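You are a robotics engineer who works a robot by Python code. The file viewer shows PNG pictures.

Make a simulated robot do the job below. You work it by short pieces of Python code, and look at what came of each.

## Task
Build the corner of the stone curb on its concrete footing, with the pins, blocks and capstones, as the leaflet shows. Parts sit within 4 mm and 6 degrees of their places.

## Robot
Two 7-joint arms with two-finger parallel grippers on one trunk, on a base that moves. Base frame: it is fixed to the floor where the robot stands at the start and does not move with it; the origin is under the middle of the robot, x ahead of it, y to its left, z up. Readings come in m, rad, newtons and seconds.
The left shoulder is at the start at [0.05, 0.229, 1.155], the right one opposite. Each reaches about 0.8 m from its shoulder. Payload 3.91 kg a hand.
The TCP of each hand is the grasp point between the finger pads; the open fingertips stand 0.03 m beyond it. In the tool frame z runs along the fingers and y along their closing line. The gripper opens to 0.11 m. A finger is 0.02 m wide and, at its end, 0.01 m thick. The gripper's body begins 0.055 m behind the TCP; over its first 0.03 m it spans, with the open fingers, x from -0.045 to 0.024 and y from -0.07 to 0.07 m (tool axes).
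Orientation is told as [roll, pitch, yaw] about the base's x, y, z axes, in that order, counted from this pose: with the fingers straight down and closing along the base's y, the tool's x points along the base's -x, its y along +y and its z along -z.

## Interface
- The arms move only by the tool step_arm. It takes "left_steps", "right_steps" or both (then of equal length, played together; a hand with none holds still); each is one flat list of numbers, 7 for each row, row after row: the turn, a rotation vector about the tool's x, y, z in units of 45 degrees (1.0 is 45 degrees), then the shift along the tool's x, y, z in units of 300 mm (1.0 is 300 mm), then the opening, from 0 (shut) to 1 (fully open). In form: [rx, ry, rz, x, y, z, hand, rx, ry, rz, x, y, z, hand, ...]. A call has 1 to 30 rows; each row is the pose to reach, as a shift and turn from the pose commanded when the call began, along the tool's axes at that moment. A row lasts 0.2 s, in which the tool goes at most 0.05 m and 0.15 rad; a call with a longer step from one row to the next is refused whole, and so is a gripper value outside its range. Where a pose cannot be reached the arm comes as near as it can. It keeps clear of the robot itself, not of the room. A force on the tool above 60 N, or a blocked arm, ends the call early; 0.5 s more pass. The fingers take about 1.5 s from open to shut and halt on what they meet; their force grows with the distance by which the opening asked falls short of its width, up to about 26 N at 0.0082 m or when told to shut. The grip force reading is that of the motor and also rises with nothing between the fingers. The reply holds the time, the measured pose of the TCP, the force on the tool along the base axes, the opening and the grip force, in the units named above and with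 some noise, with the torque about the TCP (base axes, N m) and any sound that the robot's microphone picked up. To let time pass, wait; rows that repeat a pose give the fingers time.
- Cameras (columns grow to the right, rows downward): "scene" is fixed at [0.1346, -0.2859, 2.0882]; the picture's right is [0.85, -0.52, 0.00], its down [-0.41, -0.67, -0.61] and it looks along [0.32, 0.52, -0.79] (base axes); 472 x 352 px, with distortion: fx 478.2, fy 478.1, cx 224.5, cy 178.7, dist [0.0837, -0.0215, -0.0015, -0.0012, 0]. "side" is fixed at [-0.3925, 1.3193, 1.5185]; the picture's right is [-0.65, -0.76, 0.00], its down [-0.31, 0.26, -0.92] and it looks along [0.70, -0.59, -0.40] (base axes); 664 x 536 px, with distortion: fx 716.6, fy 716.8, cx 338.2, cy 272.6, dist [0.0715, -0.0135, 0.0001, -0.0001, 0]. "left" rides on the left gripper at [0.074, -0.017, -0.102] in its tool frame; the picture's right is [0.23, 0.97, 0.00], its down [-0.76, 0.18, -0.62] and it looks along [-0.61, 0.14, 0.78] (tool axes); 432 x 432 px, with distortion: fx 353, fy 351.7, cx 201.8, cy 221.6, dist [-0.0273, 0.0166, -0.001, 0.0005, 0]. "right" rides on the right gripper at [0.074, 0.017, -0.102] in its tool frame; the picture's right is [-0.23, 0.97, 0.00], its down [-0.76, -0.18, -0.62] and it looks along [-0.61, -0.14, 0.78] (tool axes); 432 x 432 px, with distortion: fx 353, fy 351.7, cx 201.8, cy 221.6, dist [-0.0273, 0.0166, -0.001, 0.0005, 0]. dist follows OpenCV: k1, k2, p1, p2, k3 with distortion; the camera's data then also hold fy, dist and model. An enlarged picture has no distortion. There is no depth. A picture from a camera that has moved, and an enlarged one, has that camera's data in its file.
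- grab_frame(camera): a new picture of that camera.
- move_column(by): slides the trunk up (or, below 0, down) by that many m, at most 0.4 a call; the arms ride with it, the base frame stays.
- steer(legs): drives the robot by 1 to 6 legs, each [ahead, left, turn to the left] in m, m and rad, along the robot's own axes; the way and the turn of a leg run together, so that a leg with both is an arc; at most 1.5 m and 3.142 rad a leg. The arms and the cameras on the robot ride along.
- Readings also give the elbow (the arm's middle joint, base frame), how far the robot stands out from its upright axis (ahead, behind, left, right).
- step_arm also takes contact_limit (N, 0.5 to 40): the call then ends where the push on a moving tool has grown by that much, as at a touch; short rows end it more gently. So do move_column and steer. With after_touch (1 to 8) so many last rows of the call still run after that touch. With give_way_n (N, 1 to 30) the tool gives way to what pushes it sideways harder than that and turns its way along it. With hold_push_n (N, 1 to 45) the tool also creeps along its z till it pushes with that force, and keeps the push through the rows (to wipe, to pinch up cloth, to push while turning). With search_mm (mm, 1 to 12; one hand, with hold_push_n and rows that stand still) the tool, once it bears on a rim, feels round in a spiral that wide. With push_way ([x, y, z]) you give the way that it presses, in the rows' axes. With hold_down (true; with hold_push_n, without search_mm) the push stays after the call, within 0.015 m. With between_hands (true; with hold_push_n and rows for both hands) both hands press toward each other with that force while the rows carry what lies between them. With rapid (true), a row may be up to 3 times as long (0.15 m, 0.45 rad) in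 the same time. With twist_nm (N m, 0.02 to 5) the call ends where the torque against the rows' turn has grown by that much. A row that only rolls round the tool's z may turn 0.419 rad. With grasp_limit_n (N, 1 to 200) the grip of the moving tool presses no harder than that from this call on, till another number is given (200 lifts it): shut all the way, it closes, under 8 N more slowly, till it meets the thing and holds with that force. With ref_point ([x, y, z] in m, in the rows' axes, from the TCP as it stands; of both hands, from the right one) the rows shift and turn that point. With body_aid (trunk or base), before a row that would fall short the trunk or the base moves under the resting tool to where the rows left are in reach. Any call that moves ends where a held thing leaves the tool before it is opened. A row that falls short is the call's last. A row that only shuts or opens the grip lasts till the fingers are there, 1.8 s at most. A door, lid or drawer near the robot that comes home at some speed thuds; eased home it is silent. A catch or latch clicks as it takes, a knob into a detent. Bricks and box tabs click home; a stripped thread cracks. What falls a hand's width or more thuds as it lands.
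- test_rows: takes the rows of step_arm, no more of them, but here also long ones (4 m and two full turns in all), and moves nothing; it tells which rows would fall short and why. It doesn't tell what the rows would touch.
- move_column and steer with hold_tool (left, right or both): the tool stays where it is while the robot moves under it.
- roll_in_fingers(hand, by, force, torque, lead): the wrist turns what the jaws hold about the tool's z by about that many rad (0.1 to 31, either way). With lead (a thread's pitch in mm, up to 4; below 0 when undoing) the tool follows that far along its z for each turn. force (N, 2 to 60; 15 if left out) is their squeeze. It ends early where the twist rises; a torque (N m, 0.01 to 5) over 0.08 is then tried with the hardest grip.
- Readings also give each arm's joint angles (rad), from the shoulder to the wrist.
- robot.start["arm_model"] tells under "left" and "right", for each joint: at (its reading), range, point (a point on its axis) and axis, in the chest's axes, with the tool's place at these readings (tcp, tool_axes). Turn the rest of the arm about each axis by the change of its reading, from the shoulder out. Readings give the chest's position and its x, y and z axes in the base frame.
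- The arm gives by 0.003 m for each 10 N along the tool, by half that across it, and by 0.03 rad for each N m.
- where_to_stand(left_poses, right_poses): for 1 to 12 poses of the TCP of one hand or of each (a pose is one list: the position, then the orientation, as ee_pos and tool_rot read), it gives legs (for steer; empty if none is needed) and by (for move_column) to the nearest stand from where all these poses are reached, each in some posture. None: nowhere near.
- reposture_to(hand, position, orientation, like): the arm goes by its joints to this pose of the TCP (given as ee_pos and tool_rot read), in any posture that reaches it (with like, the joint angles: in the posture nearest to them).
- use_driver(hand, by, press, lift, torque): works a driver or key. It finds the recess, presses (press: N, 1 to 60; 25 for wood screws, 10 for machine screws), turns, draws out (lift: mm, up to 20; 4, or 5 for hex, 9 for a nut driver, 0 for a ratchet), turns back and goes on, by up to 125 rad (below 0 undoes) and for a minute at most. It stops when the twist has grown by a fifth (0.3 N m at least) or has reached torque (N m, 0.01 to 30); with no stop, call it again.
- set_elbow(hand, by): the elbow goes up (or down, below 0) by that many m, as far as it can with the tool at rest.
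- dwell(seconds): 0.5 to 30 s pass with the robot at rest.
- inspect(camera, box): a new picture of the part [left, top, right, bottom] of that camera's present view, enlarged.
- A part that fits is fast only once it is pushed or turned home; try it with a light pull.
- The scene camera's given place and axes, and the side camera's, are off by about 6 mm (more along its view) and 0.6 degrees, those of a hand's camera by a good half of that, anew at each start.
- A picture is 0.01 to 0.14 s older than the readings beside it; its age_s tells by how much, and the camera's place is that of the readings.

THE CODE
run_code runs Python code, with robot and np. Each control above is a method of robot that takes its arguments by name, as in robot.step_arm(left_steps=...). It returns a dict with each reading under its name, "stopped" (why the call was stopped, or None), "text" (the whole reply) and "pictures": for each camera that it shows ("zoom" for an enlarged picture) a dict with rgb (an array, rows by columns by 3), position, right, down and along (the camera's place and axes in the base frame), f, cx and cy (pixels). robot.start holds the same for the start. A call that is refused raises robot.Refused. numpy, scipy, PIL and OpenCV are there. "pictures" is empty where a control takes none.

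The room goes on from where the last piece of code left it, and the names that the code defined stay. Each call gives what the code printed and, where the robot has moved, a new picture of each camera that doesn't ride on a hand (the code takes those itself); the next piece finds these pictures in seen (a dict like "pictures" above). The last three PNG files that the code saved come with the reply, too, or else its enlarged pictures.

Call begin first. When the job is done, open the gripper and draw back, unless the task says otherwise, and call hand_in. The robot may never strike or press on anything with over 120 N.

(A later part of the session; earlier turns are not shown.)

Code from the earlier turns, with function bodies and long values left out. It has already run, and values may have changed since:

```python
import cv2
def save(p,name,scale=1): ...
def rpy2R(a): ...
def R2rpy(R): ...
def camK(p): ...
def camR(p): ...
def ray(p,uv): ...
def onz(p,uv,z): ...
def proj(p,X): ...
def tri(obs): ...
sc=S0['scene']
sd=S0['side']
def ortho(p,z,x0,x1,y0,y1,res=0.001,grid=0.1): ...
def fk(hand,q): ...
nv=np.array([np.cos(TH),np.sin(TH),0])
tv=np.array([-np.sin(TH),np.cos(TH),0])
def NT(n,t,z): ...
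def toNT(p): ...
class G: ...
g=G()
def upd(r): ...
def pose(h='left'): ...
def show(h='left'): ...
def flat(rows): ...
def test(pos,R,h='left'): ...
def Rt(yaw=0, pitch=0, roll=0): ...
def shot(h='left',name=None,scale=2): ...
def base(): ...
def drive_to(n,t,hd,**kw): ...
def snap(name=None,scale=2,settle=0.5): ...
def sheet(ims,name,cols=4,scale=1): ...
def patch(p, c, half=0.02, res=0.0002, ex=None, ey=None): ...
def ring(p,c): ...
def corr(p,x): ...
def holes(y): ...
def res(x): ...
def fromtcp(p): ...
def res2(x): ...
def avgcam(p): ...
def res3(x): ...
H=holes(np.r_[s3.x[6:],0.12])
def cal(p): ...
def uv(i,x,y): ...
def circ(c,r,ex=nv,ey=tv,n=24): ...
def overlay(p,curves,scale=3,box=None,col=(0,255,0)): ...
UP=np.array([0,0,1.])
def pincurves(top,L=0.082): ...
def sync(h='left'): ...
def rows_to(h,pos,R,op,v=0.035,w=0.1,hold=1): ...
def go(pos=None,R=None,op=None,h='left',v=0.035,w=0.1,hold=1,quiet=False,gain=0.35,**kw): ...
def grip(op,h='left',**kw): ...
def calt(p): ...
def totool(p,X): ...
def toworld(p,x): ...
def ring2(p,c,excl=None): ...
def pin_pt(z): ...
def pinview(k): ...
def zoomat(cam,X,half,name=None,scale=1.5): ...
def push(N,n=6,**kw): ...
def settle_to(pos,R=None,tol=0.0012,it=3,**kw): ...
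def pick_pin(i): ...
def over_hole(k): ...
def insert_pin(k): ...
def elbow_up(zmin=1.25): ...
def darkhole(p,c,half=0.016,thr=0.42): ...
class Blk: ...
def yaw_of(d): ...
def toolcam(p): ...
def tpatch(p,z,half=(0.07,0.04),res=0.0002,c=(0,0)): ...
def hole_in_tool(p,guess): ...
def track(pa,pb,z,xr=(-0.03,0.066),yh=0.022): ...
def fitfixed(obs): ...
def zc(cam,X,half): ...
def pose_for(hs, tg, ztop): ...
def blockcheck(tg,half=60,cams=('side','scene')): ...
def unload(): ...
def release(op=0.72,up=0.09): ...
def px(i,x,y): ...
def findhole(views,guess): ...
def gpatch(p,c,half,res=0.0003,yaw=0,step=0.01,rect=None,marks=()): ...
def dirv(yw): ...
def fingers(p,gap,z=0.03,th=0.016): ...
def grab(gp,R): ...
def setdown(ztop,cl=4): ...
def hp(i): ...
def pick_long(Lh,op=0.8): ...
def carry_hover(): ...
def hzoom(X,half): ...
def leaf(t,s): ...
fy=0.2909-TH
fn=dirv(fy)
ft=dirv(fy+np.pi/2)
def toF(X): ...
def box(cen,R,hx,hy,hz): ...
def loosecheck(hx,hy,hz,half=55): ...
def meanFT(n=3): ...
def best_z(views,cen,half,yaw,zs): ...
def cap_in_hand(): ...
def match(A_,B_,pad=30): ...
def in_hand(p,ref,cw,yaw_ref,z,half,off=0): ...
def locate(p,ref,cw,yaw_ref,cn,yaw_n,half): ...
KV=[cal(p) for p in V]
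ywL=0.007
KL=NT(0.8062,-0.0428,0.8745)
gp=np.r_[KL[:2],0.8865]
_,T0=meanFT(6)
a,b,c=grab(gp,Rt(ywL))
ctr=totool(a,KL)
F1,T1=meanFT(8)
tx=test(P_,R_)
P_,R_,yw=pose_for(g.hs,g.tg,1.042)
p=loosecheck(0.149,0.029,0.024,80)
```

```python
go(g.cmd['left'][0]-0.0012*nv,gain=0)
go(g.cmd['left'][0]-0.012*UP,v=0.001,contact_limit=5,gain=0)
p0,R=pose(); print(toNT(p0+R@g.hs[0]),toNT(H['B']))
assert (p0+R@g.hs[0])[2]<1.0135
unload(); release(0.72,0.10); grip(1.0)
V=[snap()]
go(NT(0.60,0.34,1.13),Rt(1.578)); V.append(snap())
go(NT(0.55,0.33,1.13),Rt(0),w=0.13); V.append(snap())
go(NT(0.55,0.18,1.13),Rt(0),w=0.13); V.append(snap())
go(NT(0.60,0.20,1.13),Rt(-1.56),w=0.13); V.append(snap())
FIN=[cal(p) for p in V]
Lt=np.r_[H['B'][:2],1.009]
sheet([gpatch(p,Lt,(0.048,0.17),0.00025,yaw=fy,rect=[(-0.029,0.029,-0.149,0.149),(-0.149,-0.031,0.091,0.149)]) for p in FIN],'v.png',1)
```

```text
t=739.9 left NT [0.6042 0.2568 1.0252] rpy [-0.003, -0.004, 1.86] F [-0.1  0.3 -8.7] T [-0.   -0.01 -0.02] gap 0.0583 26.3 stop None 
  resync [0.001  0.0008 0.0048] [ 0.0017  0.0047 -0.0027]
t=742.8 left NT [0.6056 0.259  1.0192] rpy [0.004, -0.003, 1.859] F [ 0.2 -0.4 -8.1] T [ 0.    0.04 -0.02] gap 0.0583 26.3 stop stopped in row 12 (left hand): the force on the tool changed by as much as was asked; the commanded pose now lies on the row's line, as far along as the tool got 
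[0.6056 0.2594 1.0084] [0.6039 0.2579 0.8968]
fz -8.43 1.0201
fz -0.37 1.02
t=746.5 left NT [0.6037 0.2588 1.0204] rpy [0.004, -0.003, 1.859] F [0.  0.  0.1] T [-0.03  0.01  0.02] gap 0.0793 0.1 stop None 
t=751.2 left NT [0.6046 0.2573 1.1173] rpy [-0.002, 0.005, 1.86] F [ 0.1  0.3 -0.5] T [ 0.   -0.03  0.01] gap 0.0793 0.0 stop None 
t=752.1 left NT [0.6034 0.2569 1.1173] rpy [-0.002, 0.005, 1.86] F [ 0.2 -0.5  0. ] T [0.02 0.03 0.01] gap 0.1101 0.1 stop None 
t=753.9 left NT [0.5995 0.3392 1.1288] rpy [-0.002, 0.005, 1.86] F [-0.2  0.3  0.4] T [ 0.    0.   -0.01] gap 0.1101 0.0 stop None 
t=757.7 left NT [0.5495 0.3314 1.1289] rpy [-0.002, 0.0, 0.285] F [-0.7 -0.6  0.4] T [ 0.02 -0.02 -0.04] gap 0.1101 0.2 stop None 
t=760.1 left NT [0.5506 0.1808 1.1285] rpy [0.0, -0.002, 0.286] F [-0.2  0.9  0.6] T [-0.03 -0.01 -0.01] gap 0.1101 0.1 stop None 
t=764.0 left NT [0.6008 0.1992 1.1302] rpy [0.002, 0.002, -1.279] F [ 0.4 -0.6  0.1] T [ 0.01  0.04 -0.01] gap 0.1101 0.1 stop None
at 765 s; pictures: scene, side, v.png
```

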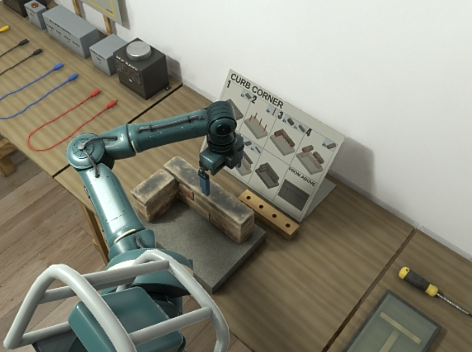

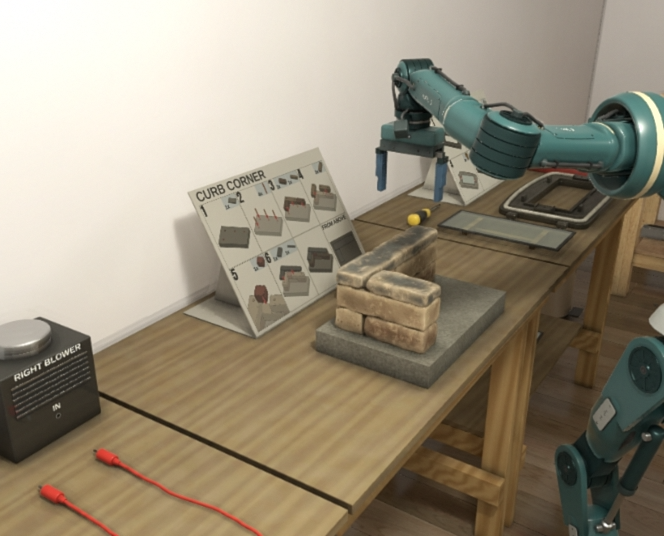

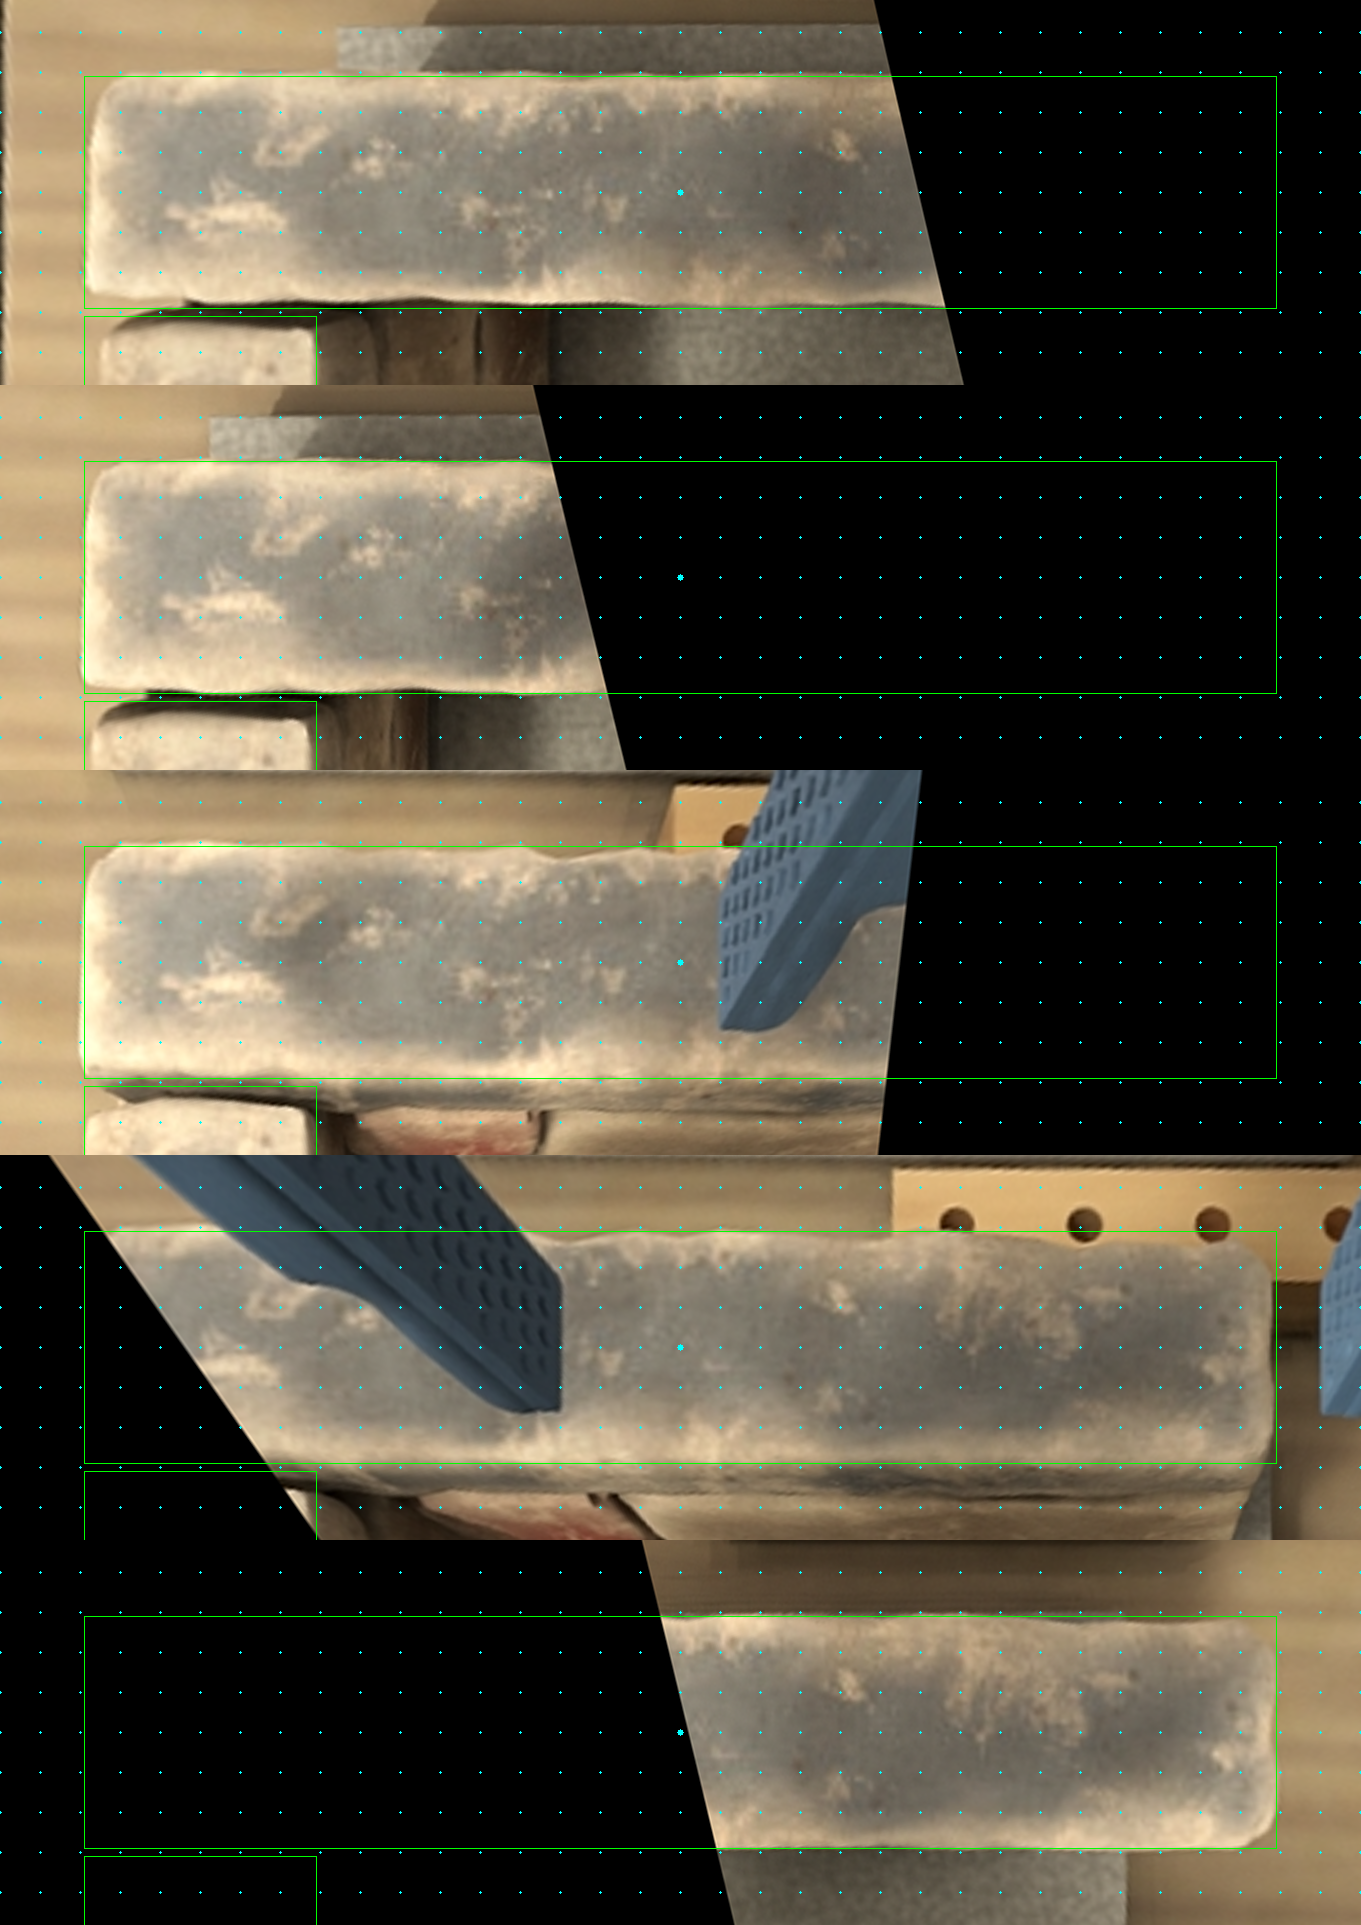

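```python
go(NT(0.56,0.10,1.16),Rt(-0.7),w=0.13)
r=drive_to(-0.17,-0.15,base()[2]); sync(); sync('right')
upd(robot.dwell(seconds=3)); show(); show('right')
n1=robot.grab_frame(camera='side')['pictures']['side']; n2=robot.grab_frame(camera='scene')['pictures']['scene']
def dif(a,b): return np.clip(np.abs(a['rgb'].astype(int)-b['rgb'].astype(int))*3,0,255).astype(np.uint8)
d1=dif(n1,sd); d2=cv2.resize(dif(n2,sc),(719,536))
save(np.hstack([d1,d2]),'v.png',1.3)
def ideal():
    out=[]; R=np.c_[fn,ft,UP]
    def bx(cn,ct,top,hx,hy,hz): return box(H['A']+cn*fn+ct*ft+(top)*UP,R,hx,hy,hz)
    out+=[bx(-0.06,-0.12,0,0.115,0.175,0.045)[0]]
    out+=bx(0,-0.12,0.1125,0.029,0.149,0.1125)+bx(-0.09,0,0.1125,0.059,0.029,0.1125)
    return out
cen=H['B']+0.03*UP-0.05*fn
z1=zc('side',cen,110); z2=zc('scene',cen,85)
save(overlay(z1,ideal(),2),'z0.png',0.8); save(overlay(z2,ideal(),2),'z1.png',1.1)
```

```text
t=766.9 left NT [0.5607 0.0999 1.1574] rpy [0.001, 0.002, -0.413] F [0.1 0.4 0.1] T [-0.02  0.02 -0.01] gap 0.1101 0.1 stop None 
base NT [-0.1633 -0.1475  0.    ] -0.494 None [0.358, 0.295, 0.586, 0.582]
t=769.6 left NT [0.3264 0.0017 1.1585] rpy [0.001, 0.002, -0.413] F [0.6 0.3 0.1] T [0.02 0.02 0.01] gap 0.1101 0.0 stop None 
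t=772.6 left NT [0.3257 0.0014 1.1587] rpy [0.001, 0.002, -0.413] F [ 0.4 -0.4 -0.6] T [0.   0.01 0.  ] gap 0.1101 0.1 stop None 
t=772.6 right NT [-0.1495 -0.5561  1.1706] rpy [0.002, -0.002, -1.302] F [-0.3 -0.1 -0.2] T [ 0.01 -0.01 -0.01] gap 0.11 0.1 stop None
at 773 s; pictures: scene, side, v.png, z0.png, z1.png
```

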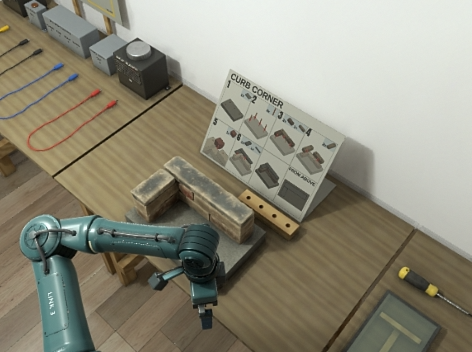

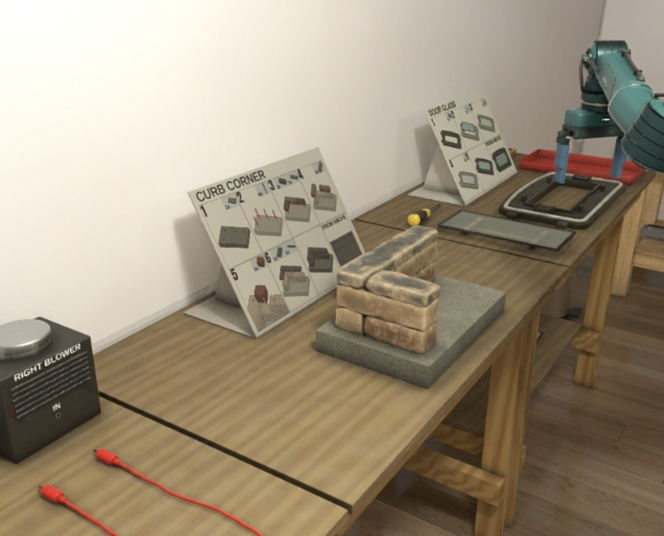

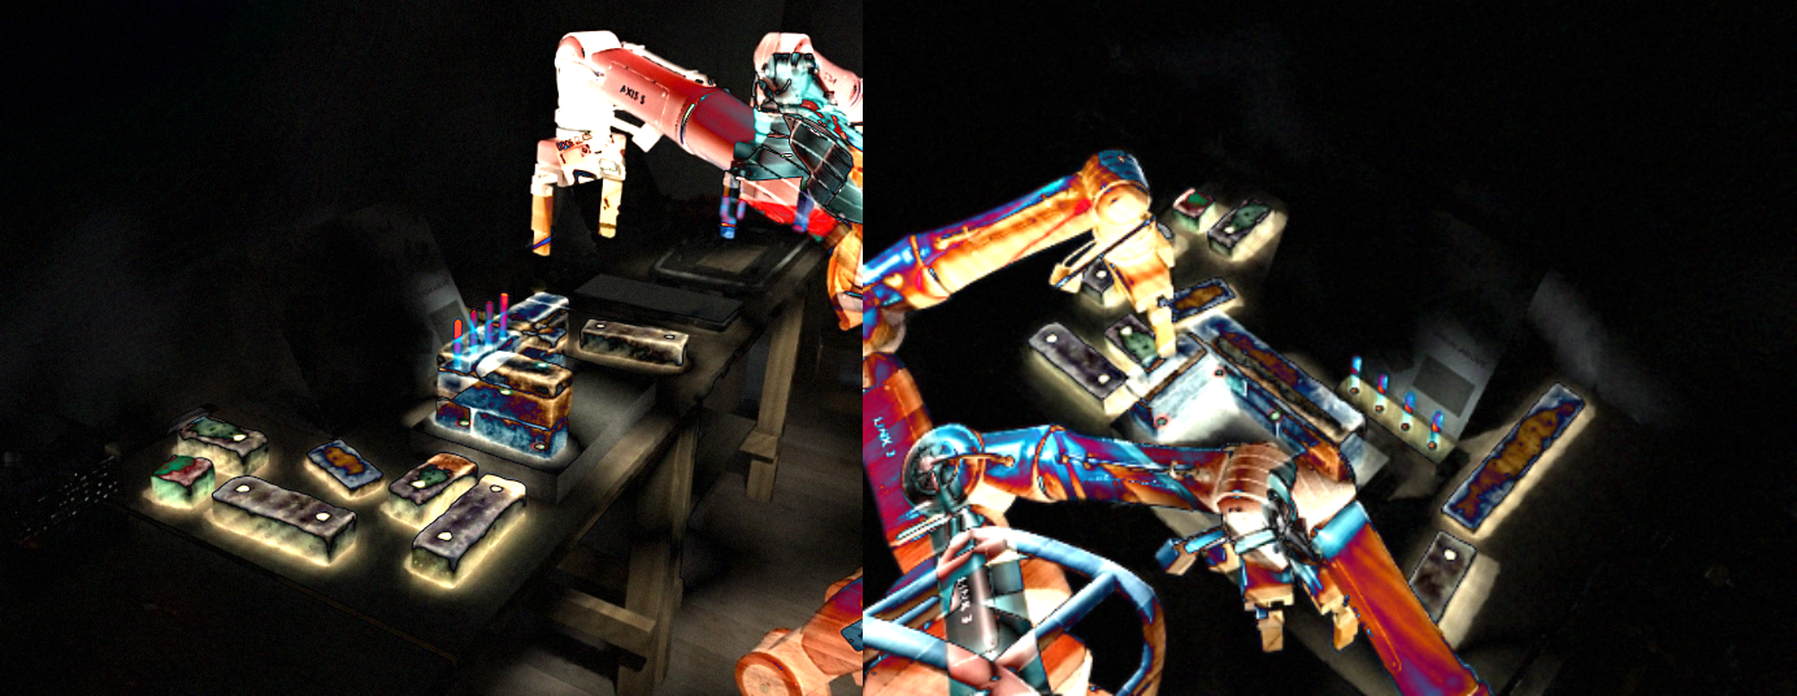

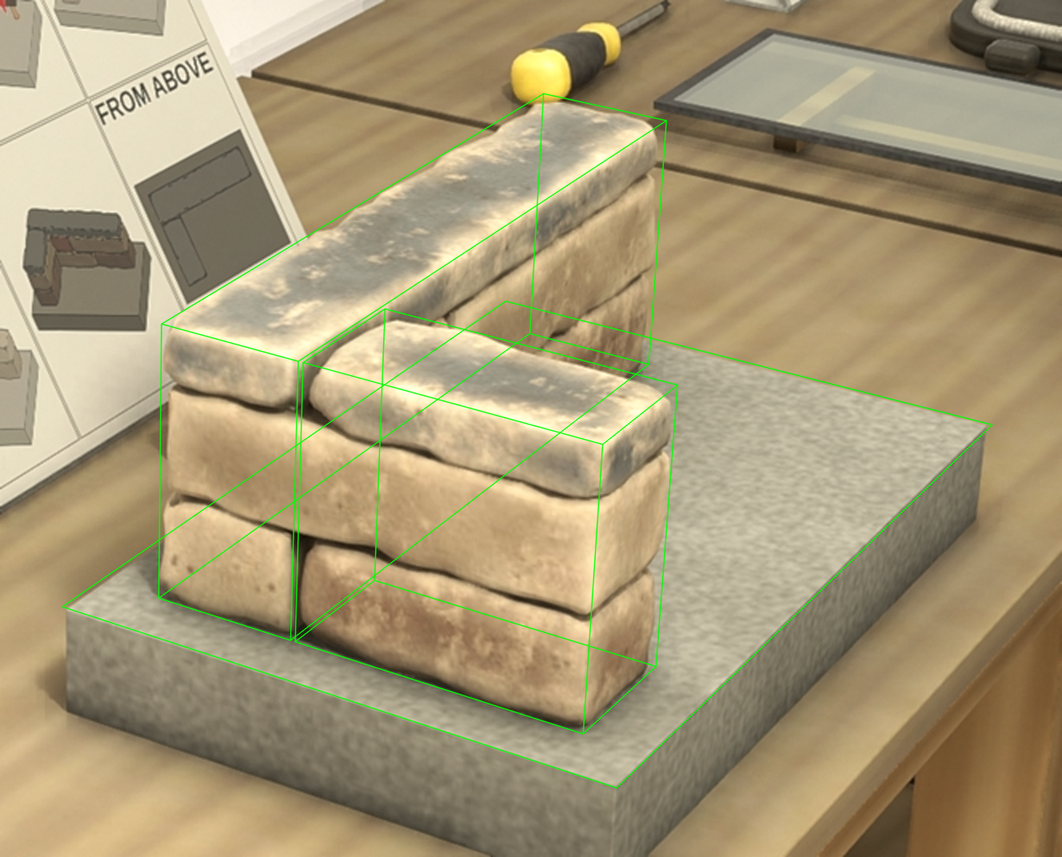

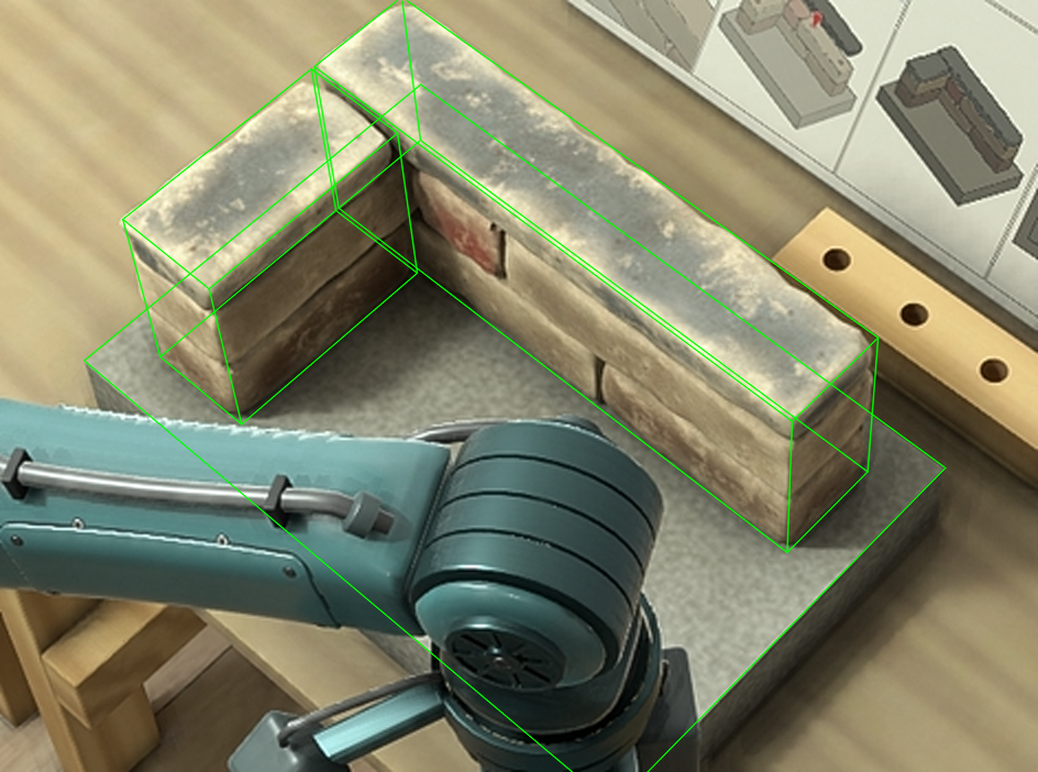

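Request:
hand_in()

```text
Handed in.
```

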